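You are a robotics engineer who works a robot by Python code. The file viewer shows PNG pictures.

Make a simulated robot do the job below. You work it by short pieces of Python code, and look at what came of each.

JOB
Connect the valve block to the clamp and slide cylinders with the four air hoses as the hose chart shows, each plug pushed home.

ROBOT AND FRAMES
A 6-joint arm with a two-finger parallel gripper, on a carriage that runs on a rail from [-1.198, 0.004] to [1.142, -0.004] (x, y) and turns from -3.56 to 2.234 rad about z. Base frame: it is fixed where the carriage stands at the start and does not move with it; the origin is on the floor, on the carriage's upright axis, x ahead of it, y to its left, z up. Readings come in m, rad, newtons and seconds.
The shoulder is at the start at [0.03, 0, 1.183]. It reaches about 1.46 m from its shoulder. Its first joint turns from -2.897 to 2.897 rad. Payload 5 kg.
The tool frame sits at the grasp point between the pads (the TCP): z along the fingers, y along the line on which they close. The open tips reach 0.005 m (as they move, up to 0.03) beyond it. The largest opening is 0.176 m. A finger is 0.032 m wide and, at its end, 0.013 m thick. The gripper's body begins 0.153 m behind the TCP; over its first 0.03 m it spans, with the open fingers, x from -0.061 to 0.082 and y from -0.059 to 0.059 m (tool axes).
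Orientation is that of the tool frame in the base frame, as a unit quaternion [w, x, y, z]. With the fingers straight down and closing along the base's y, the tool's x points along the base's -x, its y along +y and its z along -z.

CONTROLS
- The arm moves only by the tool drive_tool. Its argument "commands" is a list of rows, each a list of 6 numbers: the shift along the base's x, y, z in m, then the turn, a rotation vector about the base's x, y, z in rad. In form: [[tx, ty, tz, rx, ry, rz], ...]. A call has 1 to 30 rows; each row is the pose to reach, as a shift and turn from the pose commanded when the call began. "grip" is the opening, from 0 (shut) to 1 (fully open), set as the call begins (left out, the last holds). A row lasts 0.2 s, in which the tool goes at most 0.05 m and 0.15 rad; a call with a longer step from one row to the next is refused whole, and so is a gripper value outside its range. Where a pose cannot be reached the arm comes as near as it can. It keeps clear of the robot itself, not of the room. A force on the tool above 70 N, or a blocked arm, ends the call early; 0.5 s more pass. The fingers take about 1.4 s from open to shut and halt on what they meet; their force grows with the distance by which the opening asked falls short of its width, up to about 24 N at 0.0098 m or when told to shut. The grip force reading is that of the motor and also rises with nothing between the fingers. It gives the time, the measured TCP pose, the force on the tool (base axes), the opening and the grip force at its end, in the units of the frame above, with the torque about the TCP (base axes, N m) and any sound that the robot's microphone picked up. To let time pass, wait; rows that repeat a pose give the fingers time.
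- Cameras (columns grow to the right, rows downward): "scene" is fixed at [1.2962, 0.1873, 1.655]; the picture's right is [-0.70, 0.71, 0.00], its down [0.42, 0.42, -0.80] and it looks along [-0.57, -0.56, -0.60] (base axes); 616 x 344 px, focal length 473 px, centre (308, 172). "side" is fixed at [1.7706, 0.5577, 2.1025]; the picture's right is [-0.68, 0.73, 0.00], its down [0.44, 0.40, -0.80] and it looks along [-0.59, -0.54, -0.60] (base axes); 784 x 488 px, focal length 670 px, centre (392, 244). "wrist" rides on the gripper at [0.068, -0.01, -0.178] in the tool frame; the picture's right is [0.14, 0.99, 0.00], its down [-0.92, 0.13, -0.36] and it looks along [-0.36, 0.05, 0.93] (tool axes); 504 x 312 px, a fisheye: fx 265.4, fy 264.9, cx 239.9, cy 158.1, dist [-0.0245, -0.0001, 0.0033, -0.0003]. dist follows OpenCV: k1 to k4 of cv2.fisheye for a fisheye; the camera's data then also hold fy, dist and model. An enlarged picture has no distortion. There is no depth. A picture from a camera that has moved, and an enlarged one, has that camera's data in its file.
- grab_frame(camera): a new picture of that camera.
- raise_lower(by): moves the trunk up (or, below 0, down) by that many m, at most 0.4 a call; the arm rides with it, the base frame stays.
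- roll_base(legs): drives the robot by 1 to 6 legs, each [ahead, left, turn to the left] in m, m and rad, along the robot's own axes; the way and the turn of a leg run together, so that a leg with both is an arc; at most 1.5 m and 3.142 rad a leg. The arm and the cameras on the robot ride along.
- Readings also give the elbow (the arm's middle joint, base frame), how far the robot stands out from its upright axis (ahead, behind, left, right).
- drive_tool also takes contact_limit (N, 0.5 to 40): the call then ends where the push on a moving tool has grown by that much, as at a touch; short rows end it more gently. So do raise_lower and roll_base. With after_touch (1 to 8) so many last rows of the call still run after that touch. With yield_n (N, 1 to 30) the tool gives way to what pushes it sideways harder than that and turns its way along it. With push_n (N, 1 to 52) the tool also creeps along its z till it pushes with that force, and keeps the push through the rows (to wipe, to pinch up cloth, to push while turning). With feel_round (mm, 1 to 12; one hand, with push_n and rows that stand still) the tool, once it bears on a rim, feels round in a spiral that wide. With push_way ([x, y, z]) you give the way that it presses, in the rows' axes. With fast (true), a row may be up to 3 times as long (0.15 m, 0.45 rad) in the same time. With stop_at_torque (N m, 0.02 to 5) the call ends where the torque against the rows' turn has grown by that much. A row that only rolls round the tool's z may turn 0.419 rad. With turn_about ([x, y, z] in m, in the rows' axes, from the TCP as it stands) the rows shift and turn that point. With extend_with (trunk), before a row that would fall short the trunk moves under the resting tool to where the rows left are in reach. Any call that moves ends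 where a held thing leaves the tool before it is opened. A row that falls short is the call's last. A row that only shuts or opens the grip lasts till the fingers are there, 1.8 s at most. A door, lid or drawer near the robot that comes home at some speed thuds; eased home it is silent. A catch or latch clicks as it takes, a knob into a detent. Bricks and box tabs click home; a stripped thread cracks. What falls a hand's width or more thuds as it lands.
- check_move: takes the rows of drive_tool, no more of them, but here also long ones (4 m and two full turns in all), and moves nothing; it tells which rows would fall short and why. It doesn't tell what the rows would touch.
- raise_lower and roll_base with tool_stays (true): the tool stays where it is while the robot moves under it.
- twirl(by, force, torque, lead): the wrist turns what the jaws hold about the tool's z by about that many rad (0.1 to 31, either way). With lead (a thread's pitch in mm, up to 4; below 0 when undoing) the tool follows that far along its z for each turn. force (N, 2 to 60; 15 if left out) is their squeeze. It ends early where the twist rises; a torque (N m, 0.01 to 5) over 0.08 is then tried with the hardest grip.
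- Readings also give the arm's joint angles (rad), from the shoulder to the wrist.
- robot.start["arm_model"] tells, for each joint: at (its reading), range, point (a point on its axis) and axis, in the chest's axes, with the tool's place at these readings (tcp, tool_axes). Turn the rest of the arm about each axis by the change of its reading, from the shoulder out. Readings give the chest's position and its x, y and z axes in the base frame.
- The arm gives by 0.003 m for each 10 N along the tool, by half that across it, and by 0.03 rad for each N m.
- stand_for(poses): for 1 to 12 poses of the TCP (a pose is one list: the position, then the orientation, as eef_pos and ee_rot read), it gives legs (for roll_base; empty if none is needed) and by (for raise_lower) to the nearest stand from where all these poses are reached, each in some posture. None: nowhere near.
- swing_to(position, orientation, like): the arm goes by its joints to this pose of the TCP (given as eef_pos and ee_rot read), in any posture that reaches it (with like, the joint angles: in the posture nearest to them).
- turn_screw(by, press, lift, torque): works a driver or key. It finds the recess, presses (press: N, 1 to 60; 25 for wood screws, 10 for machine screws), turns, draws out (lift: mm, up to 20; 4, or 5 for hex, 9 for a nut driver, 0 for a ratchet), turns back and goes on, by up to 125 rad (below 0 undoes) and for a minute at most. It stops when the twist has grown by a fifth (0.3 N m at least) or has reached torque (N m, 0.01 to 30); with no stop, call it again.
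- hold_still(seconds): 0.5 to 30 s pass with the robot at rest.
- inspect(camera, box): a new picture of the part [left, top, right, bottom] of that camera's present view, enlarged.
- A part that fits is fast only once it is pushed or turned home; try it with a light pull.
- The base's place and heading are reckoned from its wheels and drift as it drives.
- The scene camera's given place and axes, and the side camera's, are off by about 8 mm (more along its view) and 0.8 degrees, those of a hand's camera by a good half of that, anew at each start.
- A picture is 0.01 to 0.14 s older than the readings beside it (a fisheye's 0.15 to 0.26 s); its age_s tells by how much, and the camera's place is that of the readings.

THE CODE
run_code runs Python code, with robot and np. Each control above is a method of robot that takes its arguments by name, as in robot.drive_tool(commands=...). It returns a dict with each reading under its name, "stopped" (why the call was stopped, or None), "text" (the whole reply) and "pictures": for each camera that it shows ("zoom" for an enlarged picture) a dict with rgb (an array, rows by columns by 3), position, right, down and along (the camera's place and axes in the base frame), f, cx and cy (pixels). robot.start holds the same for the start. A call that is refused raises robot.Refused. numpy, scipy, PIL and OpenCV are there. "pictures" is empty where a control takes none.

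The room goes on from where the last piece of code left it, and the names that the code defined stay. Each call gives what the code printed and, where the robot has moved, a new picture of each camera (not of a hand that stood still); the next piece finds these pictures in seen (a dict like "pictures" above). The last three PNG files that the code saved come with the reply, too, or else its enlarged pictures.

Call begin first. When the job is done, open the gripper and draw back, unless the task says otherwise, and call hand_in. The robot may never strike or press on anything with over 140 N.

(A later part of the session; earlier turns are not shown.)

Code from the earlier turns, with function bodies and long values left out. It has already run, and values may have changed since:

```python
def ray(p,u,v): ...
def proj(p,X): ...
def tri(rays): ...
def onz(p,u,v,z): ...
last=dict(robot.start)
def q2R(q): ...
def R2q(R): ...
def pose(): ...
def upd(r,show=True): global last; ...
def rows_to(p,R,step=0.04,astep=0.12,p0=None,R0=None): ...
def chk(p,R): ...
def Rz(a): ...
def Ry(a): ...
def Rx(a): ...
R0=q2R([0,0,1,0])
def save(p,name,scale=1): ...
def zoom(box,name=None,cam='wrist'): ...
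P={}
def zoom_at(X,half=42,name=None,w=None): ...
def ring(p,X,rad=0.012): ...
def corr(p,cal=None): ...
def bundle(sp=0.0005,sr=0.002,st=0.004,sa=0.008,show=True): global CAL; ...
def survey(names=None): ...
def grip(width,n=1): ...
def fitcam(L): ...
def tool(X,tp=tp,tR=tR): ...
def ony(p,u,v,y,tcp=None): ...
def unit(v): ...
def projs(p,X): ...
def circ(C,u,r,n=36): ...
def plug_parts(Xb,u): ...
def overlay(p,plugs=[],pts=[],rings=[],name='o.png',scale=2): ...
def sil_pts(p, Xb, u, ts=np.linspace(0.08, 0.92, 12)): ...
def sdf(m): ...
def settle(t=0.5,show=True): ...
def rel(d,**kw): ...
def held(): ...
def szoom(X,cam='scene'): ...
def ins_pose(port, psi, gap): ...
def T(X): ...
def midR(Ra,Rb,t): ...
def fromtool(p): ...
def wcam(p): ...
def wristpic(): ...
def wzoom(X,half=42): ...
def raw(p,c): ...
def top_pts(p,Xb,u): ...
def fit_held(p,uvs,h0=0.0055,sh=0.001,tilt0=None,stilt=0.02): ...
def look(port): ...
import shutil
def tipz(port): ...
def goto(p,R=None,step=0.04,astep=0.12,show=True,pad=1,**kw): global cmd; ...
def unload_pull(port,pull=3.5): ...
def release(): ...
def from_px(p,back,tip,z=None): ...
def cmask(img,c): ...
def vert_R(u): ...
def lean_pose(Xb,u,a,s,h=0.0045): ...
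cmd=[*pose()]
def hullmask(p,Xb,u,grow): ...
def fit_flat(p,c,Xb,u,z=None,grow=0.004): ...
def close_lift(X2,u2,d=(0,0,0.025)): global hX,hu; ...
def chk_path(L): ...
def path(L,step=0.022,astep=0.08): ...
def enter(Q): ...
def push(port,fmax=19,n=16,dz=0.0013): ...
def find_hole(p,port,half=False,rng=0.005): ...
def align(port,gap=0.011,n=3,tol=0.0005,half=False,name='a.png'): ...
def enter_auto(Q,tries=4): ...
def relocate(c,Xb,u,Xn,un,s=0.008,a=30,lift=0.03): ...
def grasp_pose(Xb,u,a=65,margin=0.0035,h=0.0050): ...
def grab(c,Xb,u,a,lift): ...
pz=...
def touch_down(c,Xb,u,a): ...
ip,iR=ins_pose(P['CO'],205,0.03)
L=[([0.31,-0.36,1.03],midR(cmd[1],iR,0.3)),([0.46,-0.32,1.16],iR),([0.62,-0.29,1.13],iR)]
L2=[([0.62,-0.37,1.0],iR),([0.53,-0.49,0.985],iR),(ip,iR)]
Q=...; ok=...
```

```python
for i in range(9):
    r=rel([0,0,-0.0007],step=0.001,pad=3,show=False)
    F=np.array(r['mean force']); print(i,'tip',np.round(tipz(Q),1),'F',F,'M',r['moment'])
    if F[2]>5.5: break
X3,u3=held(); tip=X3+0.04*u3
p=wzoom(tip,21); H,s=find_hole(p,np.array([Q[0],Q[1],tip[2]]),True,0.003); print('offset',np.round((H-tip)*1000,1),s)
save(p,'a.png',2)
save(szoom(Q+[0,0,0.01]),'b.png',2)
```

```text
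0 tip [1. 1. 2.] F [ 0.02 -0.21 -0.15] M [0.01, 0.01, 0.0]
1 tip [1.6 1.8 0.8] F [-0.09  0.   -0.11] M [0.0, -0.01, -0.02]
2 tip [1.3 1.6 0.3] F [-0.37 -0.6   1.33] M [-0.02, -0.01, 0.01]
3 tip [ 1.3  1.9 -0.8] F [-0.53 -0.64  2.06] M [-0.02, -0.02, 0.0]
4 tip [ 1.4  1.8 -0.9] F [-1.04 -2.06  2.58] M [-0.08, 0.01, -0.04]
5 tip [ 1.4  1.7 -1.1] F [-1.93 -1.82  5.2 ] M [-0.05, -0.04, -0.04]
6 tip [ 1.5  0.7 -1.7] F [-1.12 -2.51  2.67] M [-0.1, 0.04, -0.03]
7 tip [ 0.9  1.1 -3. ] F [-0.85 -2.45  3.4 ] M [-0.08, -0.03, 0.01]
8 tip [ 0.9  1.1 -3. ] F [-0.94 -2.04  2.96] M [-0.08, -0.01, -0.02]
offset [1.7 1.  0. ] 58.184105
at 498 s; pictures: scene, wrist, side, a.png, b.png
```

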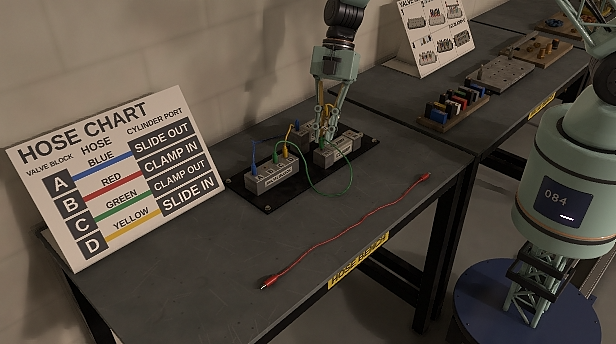

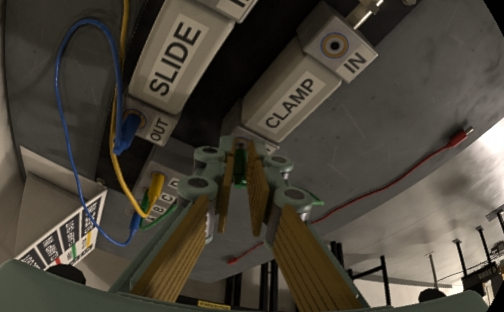

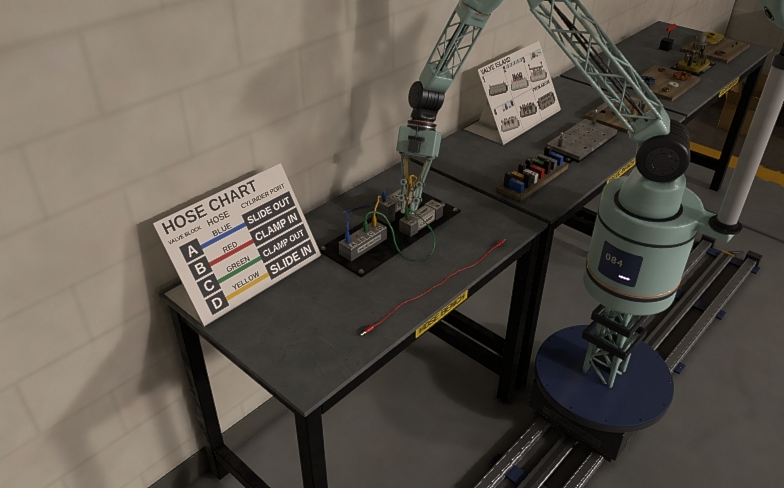

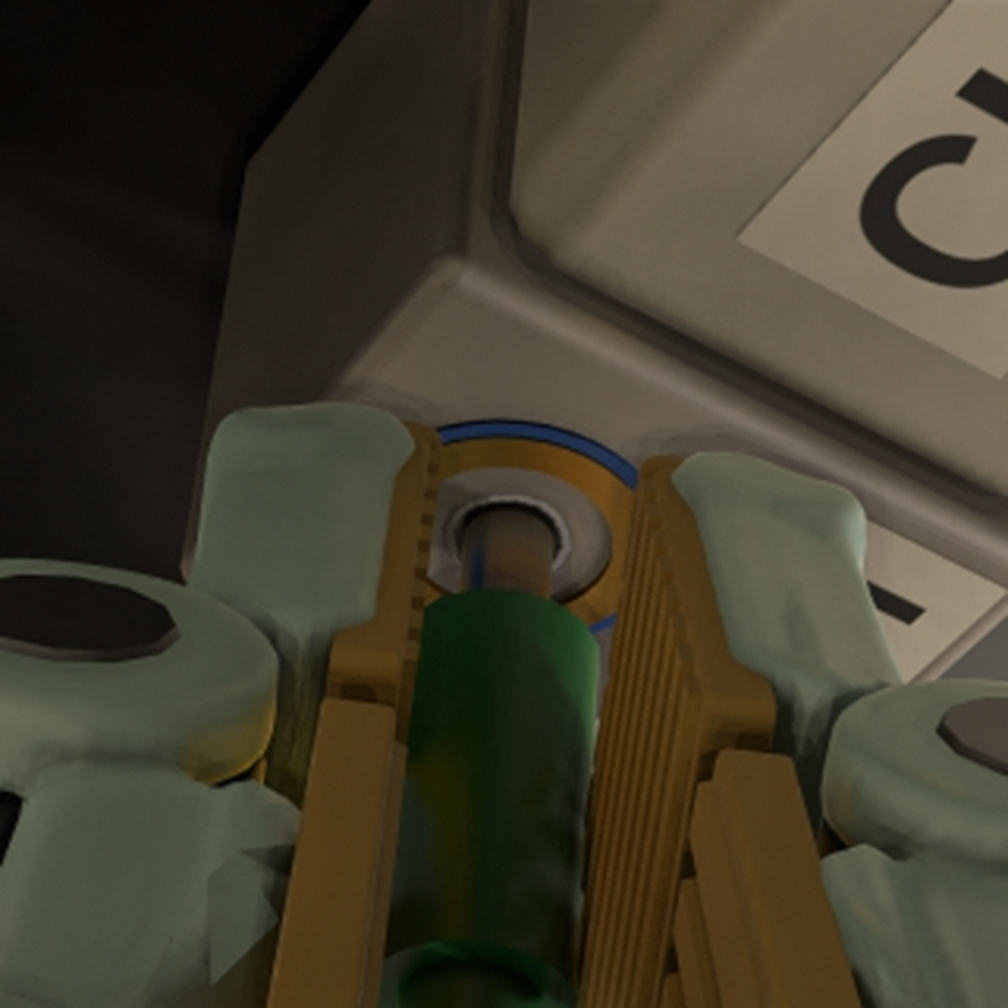

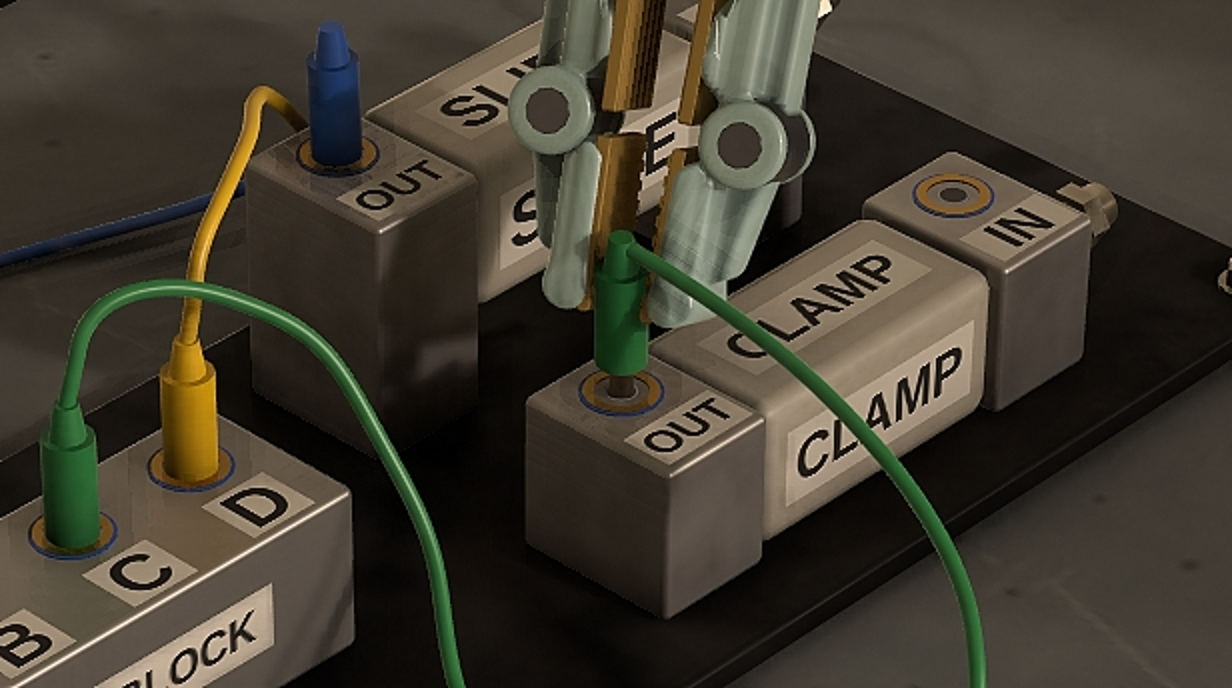

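```python
rel([-0.0003,-0.0005,0],step=0.001,show=False)
ok=push(Q,n=20); print('snap',ok)
if ok:
    unload_pull(Q,pull=3)
    release()
    overlay(wzoom(Q+[0,0,0.015]),name='a.png')
save(szoom(Q+[0,0,0.01]),'b.png',2)
```

```text
0 tip [ 1.6  1.6 -4.7] F [ 0.49 -0.69  4.42] M [0.01, -0.08, -0.03] w 0.0127 []
1 tip [ 0.5  0.2 -5.8] F [ 0.56 -1.19  3.25] M [-0.02, -0.1, -0.01] w 0.0127 []
2 tip [ 1.3  0.8 -6.4] F [ 1.15 -0.72  5.33] M [0.01, -0.16, -0.02] w 0.0127 []
3 tip [ 1.3  1.3 -6.9] F [ 0.63 -0.74  7.69] M [0.03, -0.21, -0.06] w 0.0127 []
4 tip [ 2.3  0.7 -7.6] F [ 1.27 -0.16 10.46] M [0.08, -0.24, -0.01] w 0.0127 []
5 tip [ 2.3  0.8 -7.9] F [ 1.48  0.06 10.84] M [0.13, -0.26, -0.01] w 0.0127 []
6 tip [ 1.4  1.4 -9. ] F [ 1.25  0.05 12.95] M [0.08, -0.33, -0.05] w 0.0127 []
7 tip [  1.8   0.9 -11.6] F [ 0.65 -0.6  10.48] M [0.06, -0.22, -0.03] w 0.0127 ['heard: snap']
8 tip [  0.9  -0.1 -12.5] F [ 0.83 -0.6  10.65] M [0.05, -0.26, -0.02] w 0.0127 []
9 tip [  1.   -0.2 -12.6] F [-2.55 -0.07 13.74] M [0.16, -0.22, 0.02] w 0.0127 []
10 tip [  1.   -0.3 -12.7] F [-1.68 -1.12 15.66] M [0.12, -0.27, -0.01] w 0.0127 []
11 tip [  1.   -0.3 -13. ] F [-3.33  0.8  17.92] M [0.15, -0.36, 0.08] w 0.0127 []
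12 tip [  2.3   2.1 -13.8] F [-1.27 -0.89 18.61] M [0.15, -0.37, -0.02] w 0.0127 []
13 tip [  2.4   2.1 -14. ] F [-1.34 -1.02 21.43] M [0.18, -0.38, 0.04] w 0.0127 []
snap True
up [  2.2   2.1 -14. ] [-1.18, -1.6, 12.76] []
up [  2.    2.1 -14. ] [-1.51, -2.6, 5.11] []
up [  1.9   2.1 -14. ] [-1.68, -2.7, 3.08] []
up [  1.9   2.1 -14. ] [-1.62, -2.91, 2.41] []
up [  1.9   2.1 -14. ] [-0.08, -1.51, 0.28] []
up [  1.9   2.1 -13.9] [-1.83, -2.03, -2.58] []
up [  2.    2.1 -13.9] [-1.5, -0.83, -6.62] []
rest [  1.9   2.1 -13.8] [-1.45, -0.03, -0.75]
t 516.2 pos [0.4444, -0.5778, 0.9349] q [0.237, -0.207, 0.948, 0.051] F [0.1, 0.3, -0.4] M [0.04, 0.0, 0.02] w 0.0218 gf 0.0 stop None {}
t 517.5 pos [0.4392, -0.5797, 0.9444] q [0.237, -0.207, 0.948, 0.051] F [0.4, 0.2, -0.2] M [0.02, 0.0, 0.0] w 0.0218 gf 0.1 stop None {}
t 519.2 pos [0.41, -0.5943, 1.0074] q [0.237, -0.207, 0.948, 0.05] F [0.2, 0.1, 0.6] M [-0.03, 0.05, 0.02] w 0.0297 gf 0.1 stop None {}
at 520 s; pictures: scene, wrist, side, a.png, b.png
```

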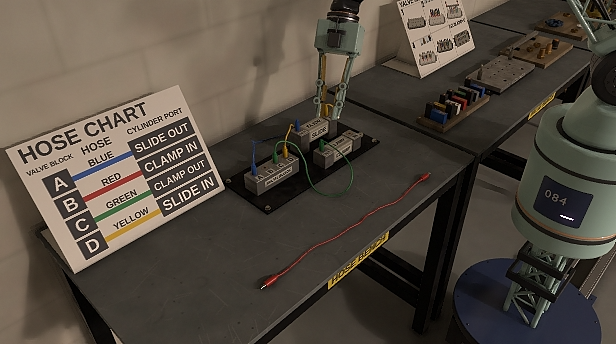

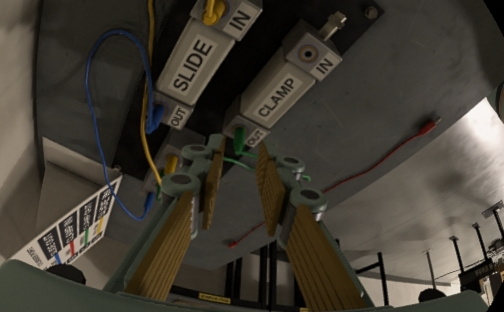

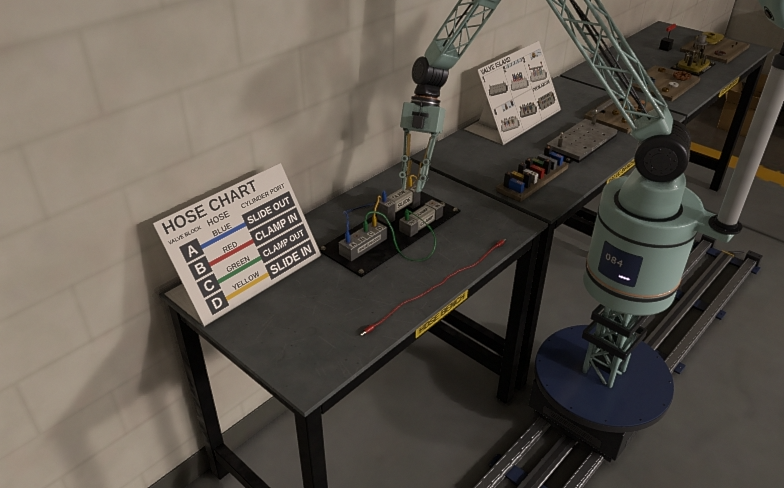

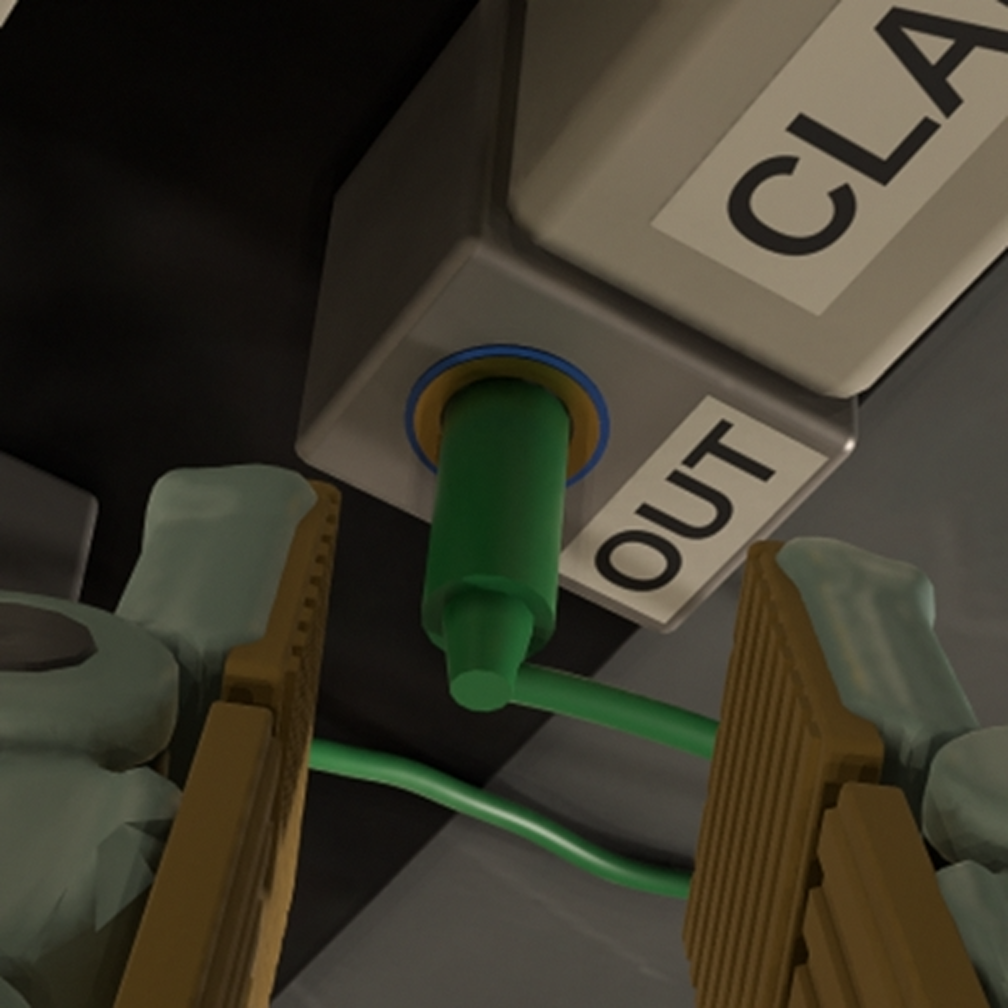

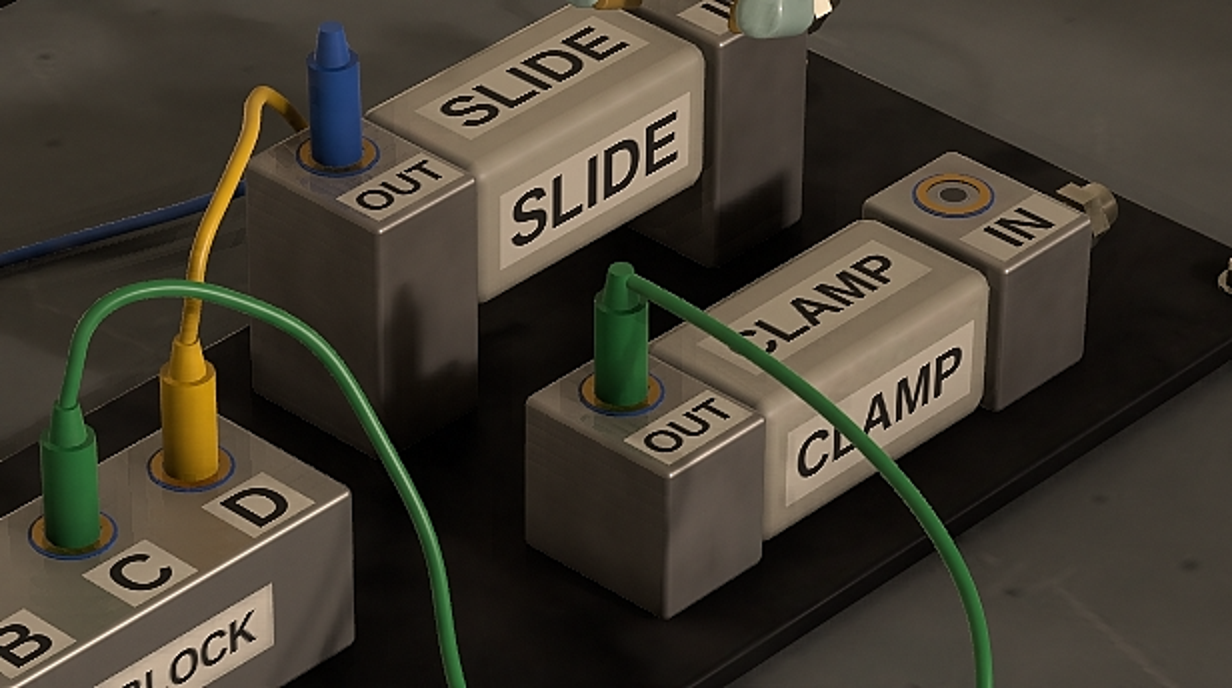

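```python
X,u=from_px(pz,(602,797),(633,569)); Xb,u=fit_flat(pz,'r',X,u)
A_=62
gp,gR=grasp_pose(Xb,u,a=A_)
L=[([0.39,-0.58,1.10],cmd[1]),([0.36,-0.40,1.08],Ry(25)@R0),(gp+[0,0,0.10],gR),(gp+[0,0,0.035],gR)]
chk_path(L)
if path(L,step=0.035,astep=0.11):
    p=wzoom(Xb+0.014*u); Xb,u=fit_flat(p,'r',Xb,u,grow=0.006)
    X2,u2=touch_down('r',Xb,u,A_)
```

```text
fit [ 0.3269 -0.3145] 177.7 res mean/rms px -0.74 0.68
12 every row is in reach
t 520.8 pos [0.3919, -0.5804, 1.1002] q [0.236, -0.208, 0.948, 0.049] F [1.3, -1.0, -0.8] M [0.15, 0.05, 0.1] w 0.0297 gf 0.0 stop None {}
t 523.3 pos [0.3609, -0.3993, 1.0804] q [-0.216, 0.0, 0.976, -0.001] F [-0.3, 0.2, 0.7] M [0.06, -0.08, 0.0] w 0.0297 gf 0.0 stop None {}
t 524.9 pos [0.3359, -0.3154, 0.9772] q [-0.515, 0.017, 0.857, 0.01] F [-0.8, 0.7, 0.2] M [-0.06, -0.08, 0.09] w 0.0297 gf 0.1 stop None {}
t 525.7 pos [0.3371, -0.3137, 0.9125] q [-0.519, 0.018, 0.855, 0.013] F [-0.6, -0.8, -0.5] M [-0.04, -0.08, 0.01] w 0.0297 gf 0.1 stop None {}
t 526.2 pos [0.3372, -0.314, 0.913] q [-0.515, 0.017, 0.857, 0.012] F [0.3, 0.2, 1.0] M [-0.01, -0.01, 0.0] w 0.0297 gf 0.0 stop None {}
fit [ 0.3257 -0.3132] 178.3 res mean/rms px -0.86 0.67
fit [ 0.3256 -0.3142] 178.0 res mean/rms px -0.56 0.48
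touch True C1 z 0.8517542584597088 F [-0.13, -0.2, 0.82] w 0.0209
at 532 s; pictures: scene, wrist, side, a.png, o.png
```

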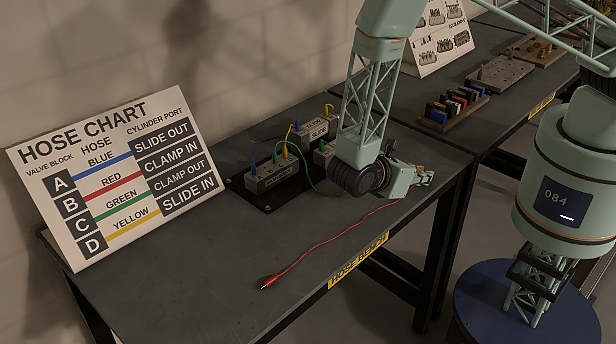

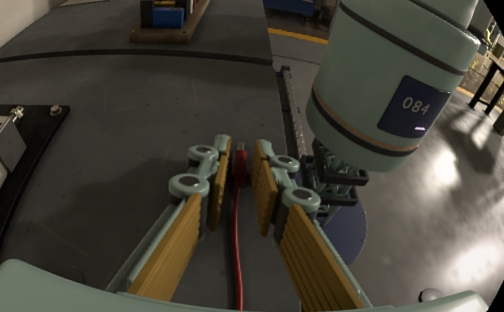

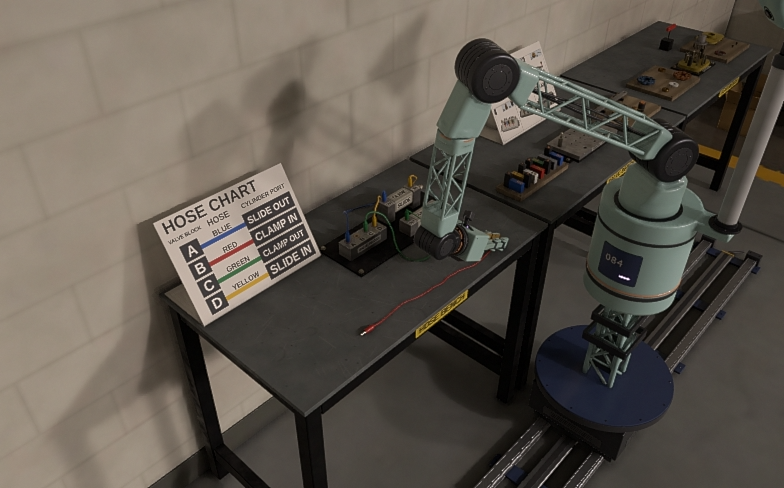

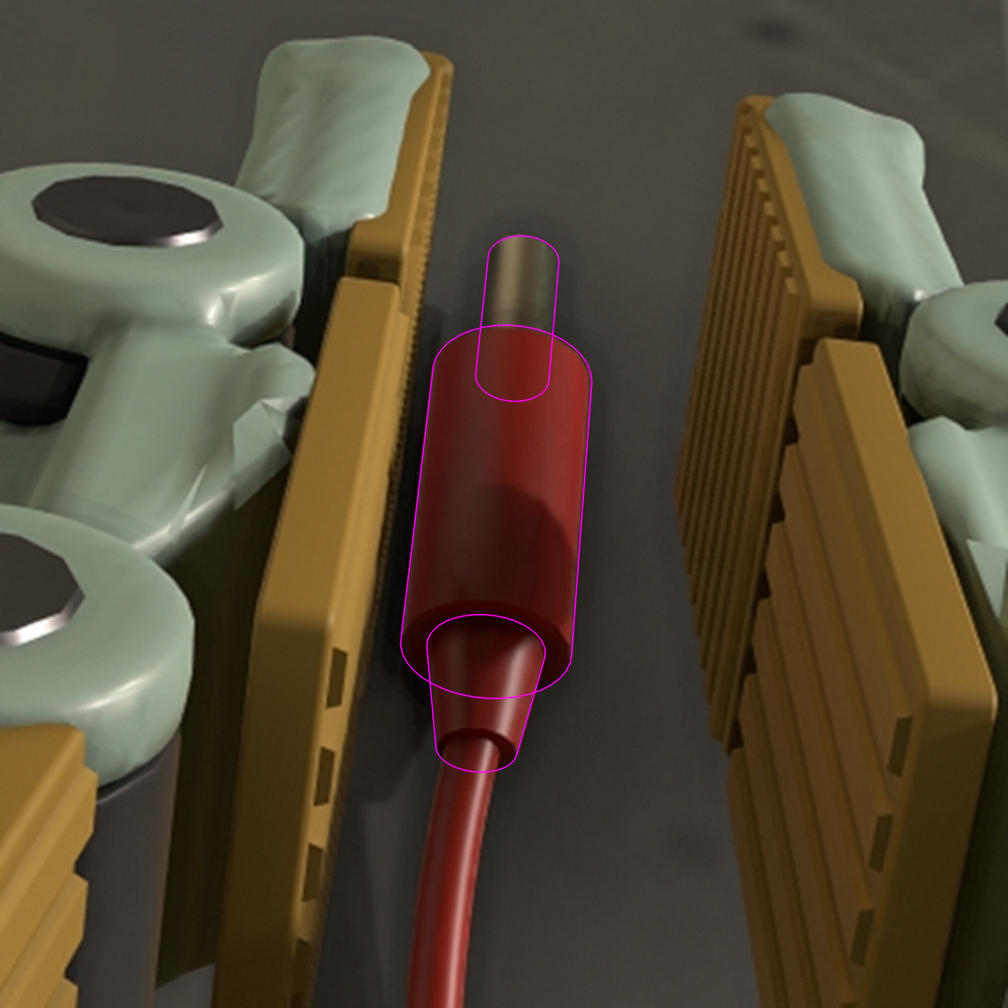

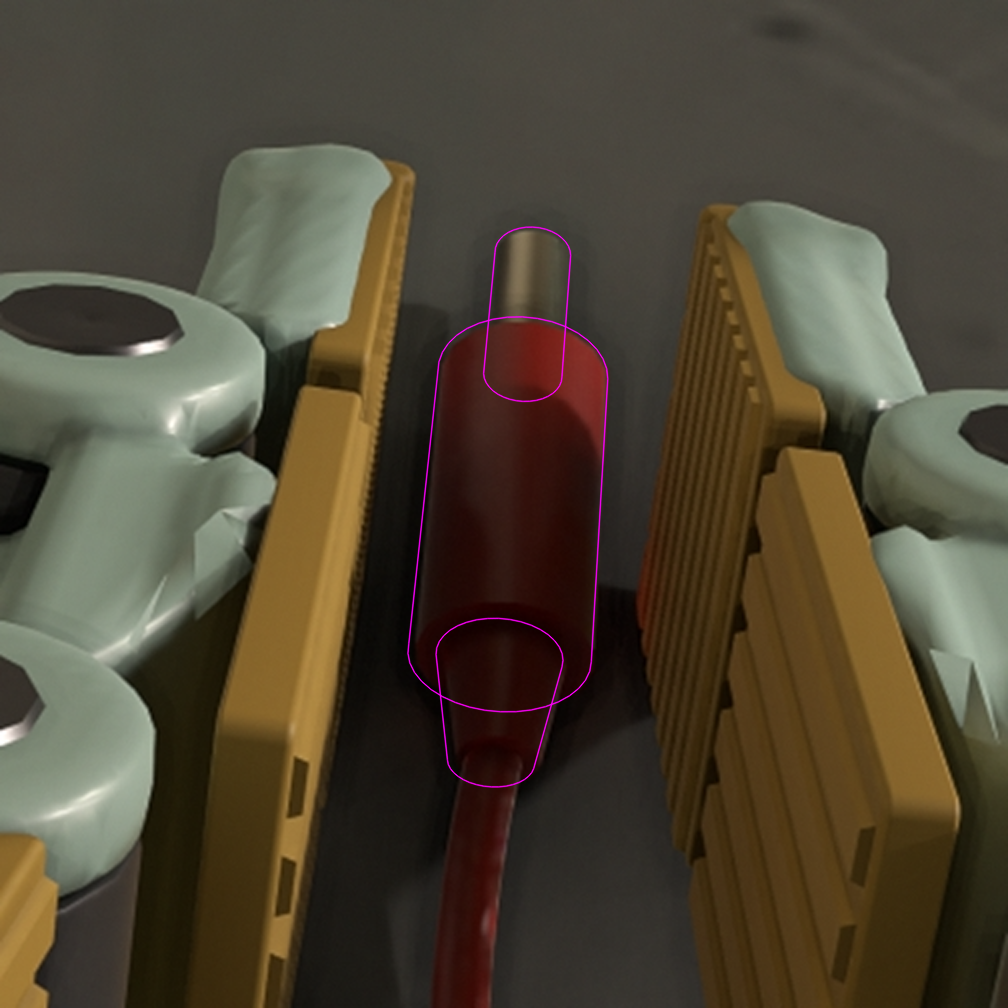

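```python
pw=close_lift(X2-0.0002*u2,u2,(0.004,-0.003,0.025)); shutil.copy('b.png','a.png')
ip,iR=ins_pose(P['CI'],195,0.03); print(ip)
L=[([0.37,-0.35,0.99],midR(cmd[1],iR,0.35)),([0.39,-0.47,1.02],iR),([0.35,-0.555,0.99],iR),(ip,iR)]
chk_path(L)
if last['width']>0.011 and path(L,step=0.018):
    pw,ps=look(P['CI'])
```

```text
t 532.6 pos [0.3334, -0.3153, 0.8783] q [-0.514, 0.014, 0.857, 0.01] F [0.4, 0.5, 0.5] M [-0.01, 0.01, 0.02] w 0.0127 gf 23.6 stop None {}
t 533.2 pos [0.3333, -0.3153, 0.8783] q [-0.514, 0.014, 0.857, 0.01] F [-0.2, -0.1, -0.9] M [0.0, -0.02, 0.01] w 0.0127 gf 23.9 stop None {}
t 534.5 pos [0.3365, -0.3185, 0.9023] q [-0.514, 0.014, 0.857, 0.01] F [-0.6, -0.2, 0.8] M [0.0, -0.03, -0.02] w 0.0127 gf 24.2 stop None {}
t 535.0 pos [0.3365, -0.3185, 0.902] q [-0.514, 0.014, 0.857, 0.01] F [0.1, 0.3, -0.3] M [0.01, 0.0, 0.01] w 0.0127 gf 23.7 stop None {}
[ 0.3192 -0.5749  0.9779]
11 every row is in reach
t 536.9 pos [0.3693, -0.3491, 0.9894] q [-0.26, -0.04, 0.965, 0.021] F [0.2, 0.1, 0.3] M [0.02, 0.01, 0.05] w 0.0127 gf 23.9 stop None {}
t 540.1 pos [0.3898, -0.4703, 1.0187] q [0.241, -0.128, 0.962, 0.03] F [0.7, 0.4, -1.6] M [-0.01, 0.03, 0.01] w 0.0127 gf 23.6 stop None {}
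t 541.8 pos [0.3497, -0.5551, 0.9886] q [0.243, -0.128, 0.961, 0.03] F [0.3, 0.9, -0.8] M [-0.05, -0.03, 0.01] w 0.0127 gf 24.2 stop None {}
t 542.9 pos [0.3178, -0.5758, 0.9773] q [0.243, -0.128, 0.961, 0.029] F [0.0, 0.4, -0.6] M [-0.01, -0.02, 0.01] w 0.0127 gf 23.3 stop None {}
t 543.4 pos [0.3183, -0.5754, 0.9774] q [0.241, -0.13, 0.961, 0.03] F [0.6, 0.3, -1.3] M [-0.01, 0.02, -0.02] w 0.0127 gf 23.6 stop None {}
tip-port [-0.0008 -0.0006  0.0296] axis [ 0.0018 -0.0047 -1.    ]
at 543 s; pictures: scene, wrist, side, a.png, b.png, c.png
```

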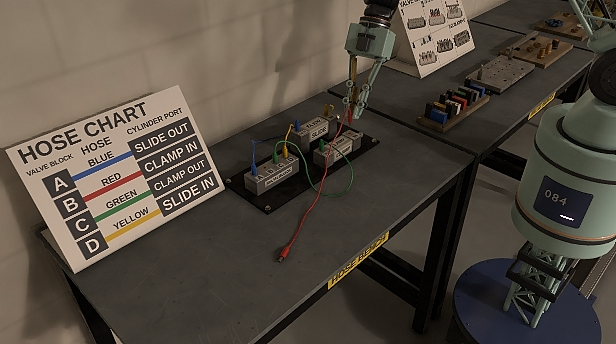

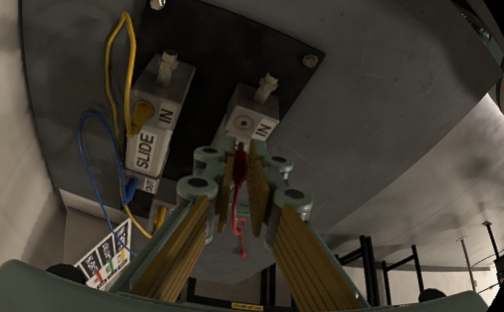

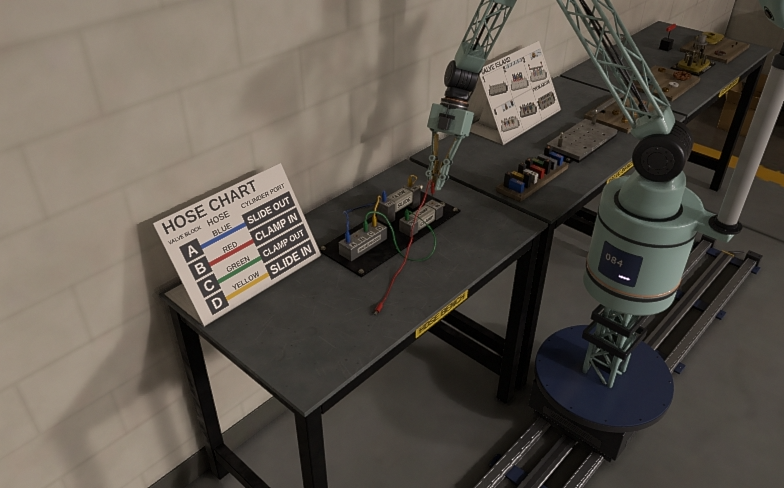

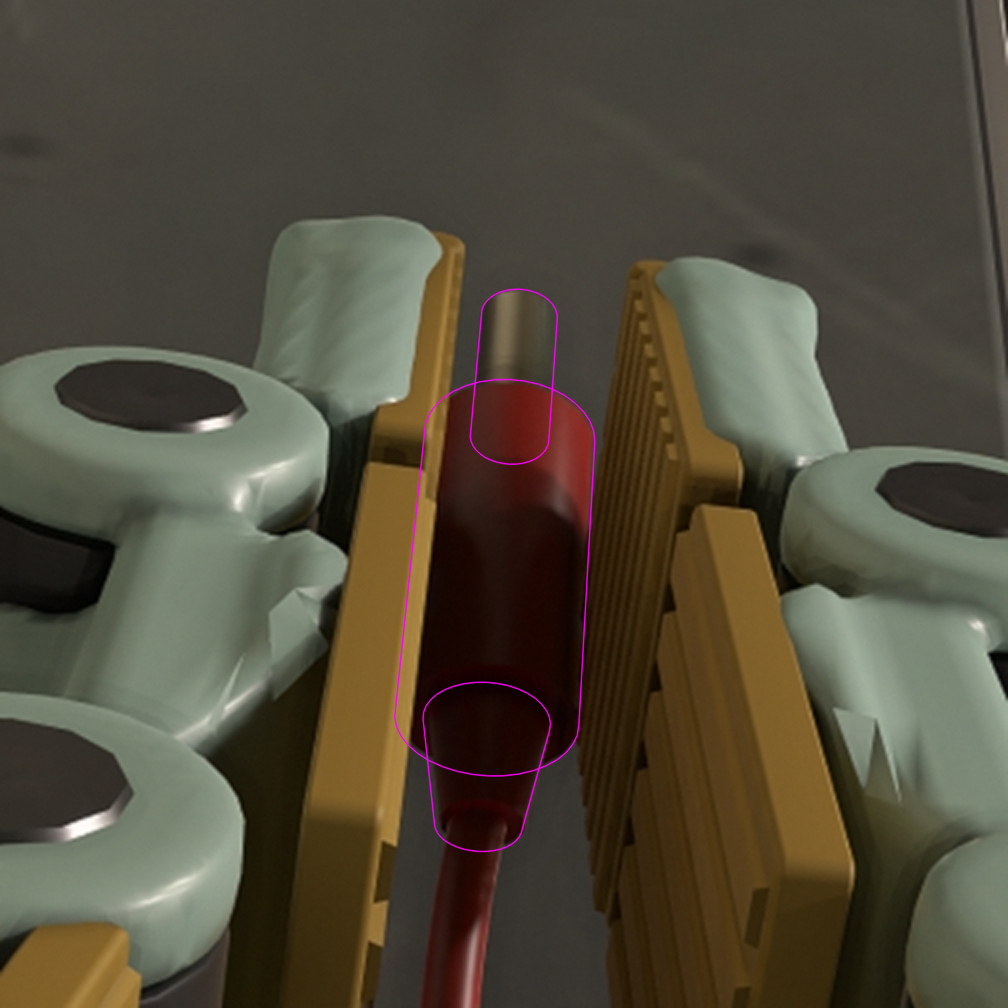

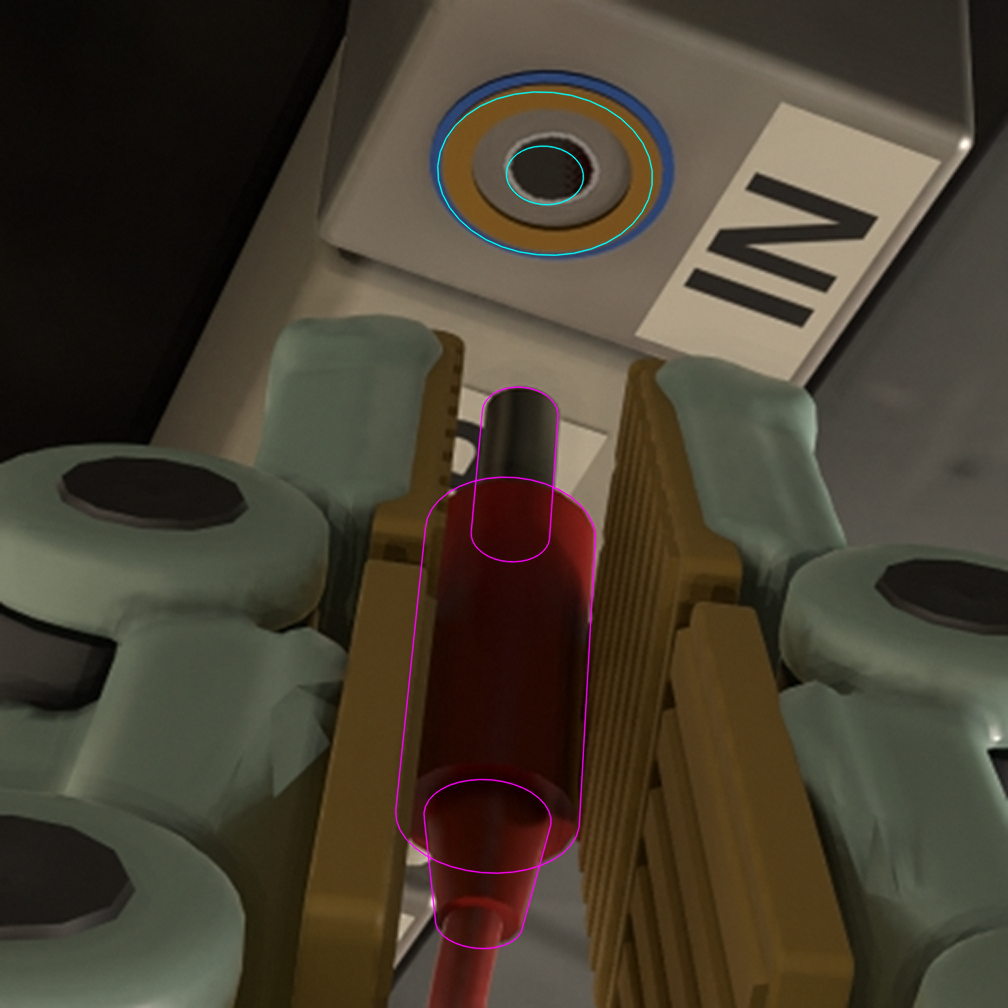

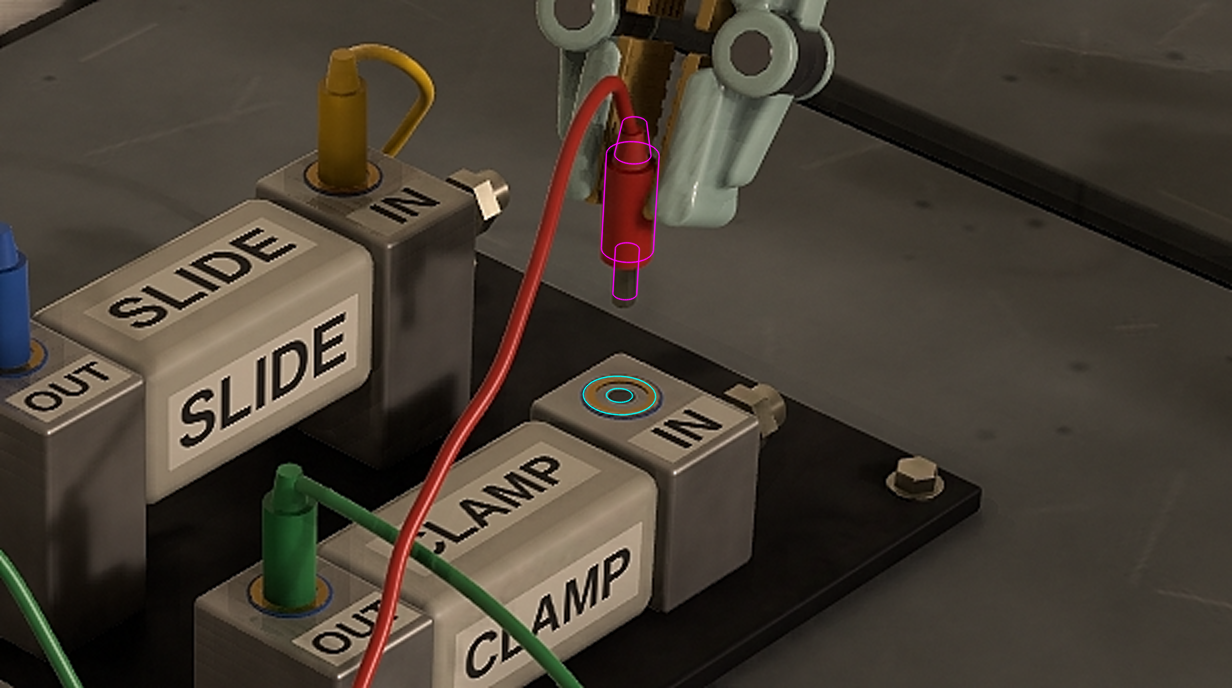

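```python
print(pose())
look(P['CI'])
```

```text
(array([ 0.3183, -0.5754,  0.9774]), array([[-0.8499, -0.2645,  0.4557],
       [-0.2355,  0.9644,  0.1204],
       [-0.4713, -0.005 , -0.882 ]]))
tip-port [-0.0008 -0.0006  0.0296] axis [ 0.0018 -0.0047 -1.    ]
at 543 s; pictures: b.png, c.png
```

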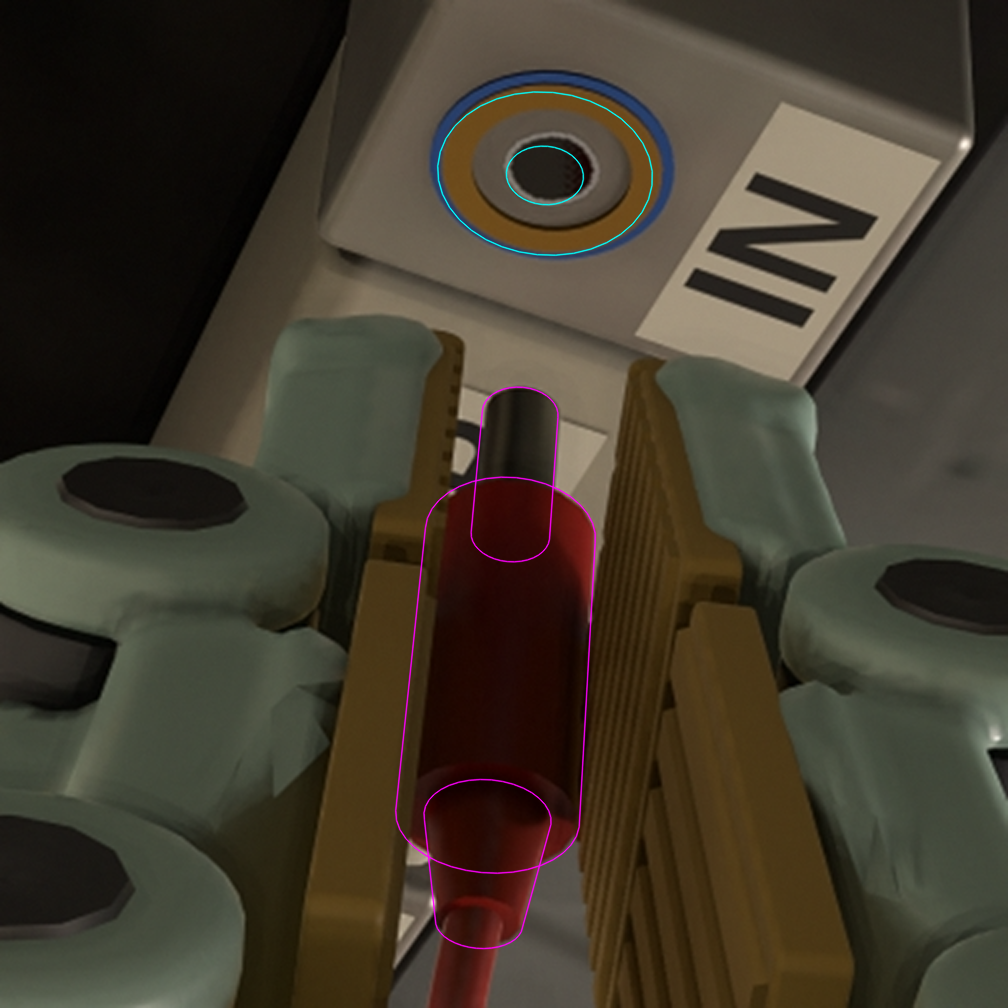

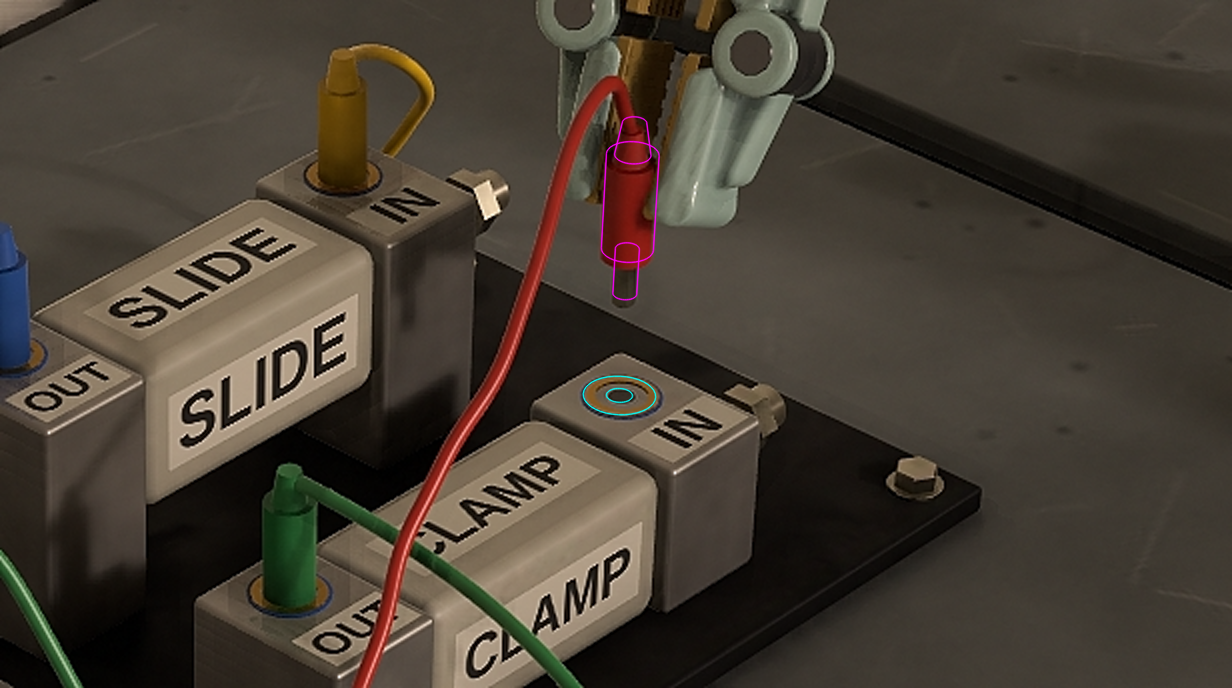

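```python
Q=align(P['CI'],n=2,tol=0.0007)
print(Q)
if Q is not None:
    ent=enter_auto(Q); print('entered',ent, tipz(Q))
    look(Q)
```

```text
hole [ 0.3382 -0.5692  0.9019] score 79.5 err mm [ -0.1   0.9 -18.6]
hole [ 0.3388 -0.5684  0.9019] score 75.8 err mm [ 0.1 -0.3  0.5]
[ 0.3388 -0.5684  0.9019]
stopped True tip [-0.5 -1.  -6.8] F [-0.77, -1.18, -0.86] []
entered True [-0.4763 -0.9773 -6.8019]
tip-port [-0.0005 -0.001  -0.0068] axis [ 0.     -0.0098 -1.    ]
at 549 s; pictures: scene, wrist, side, a.png, b.png, c.png
```

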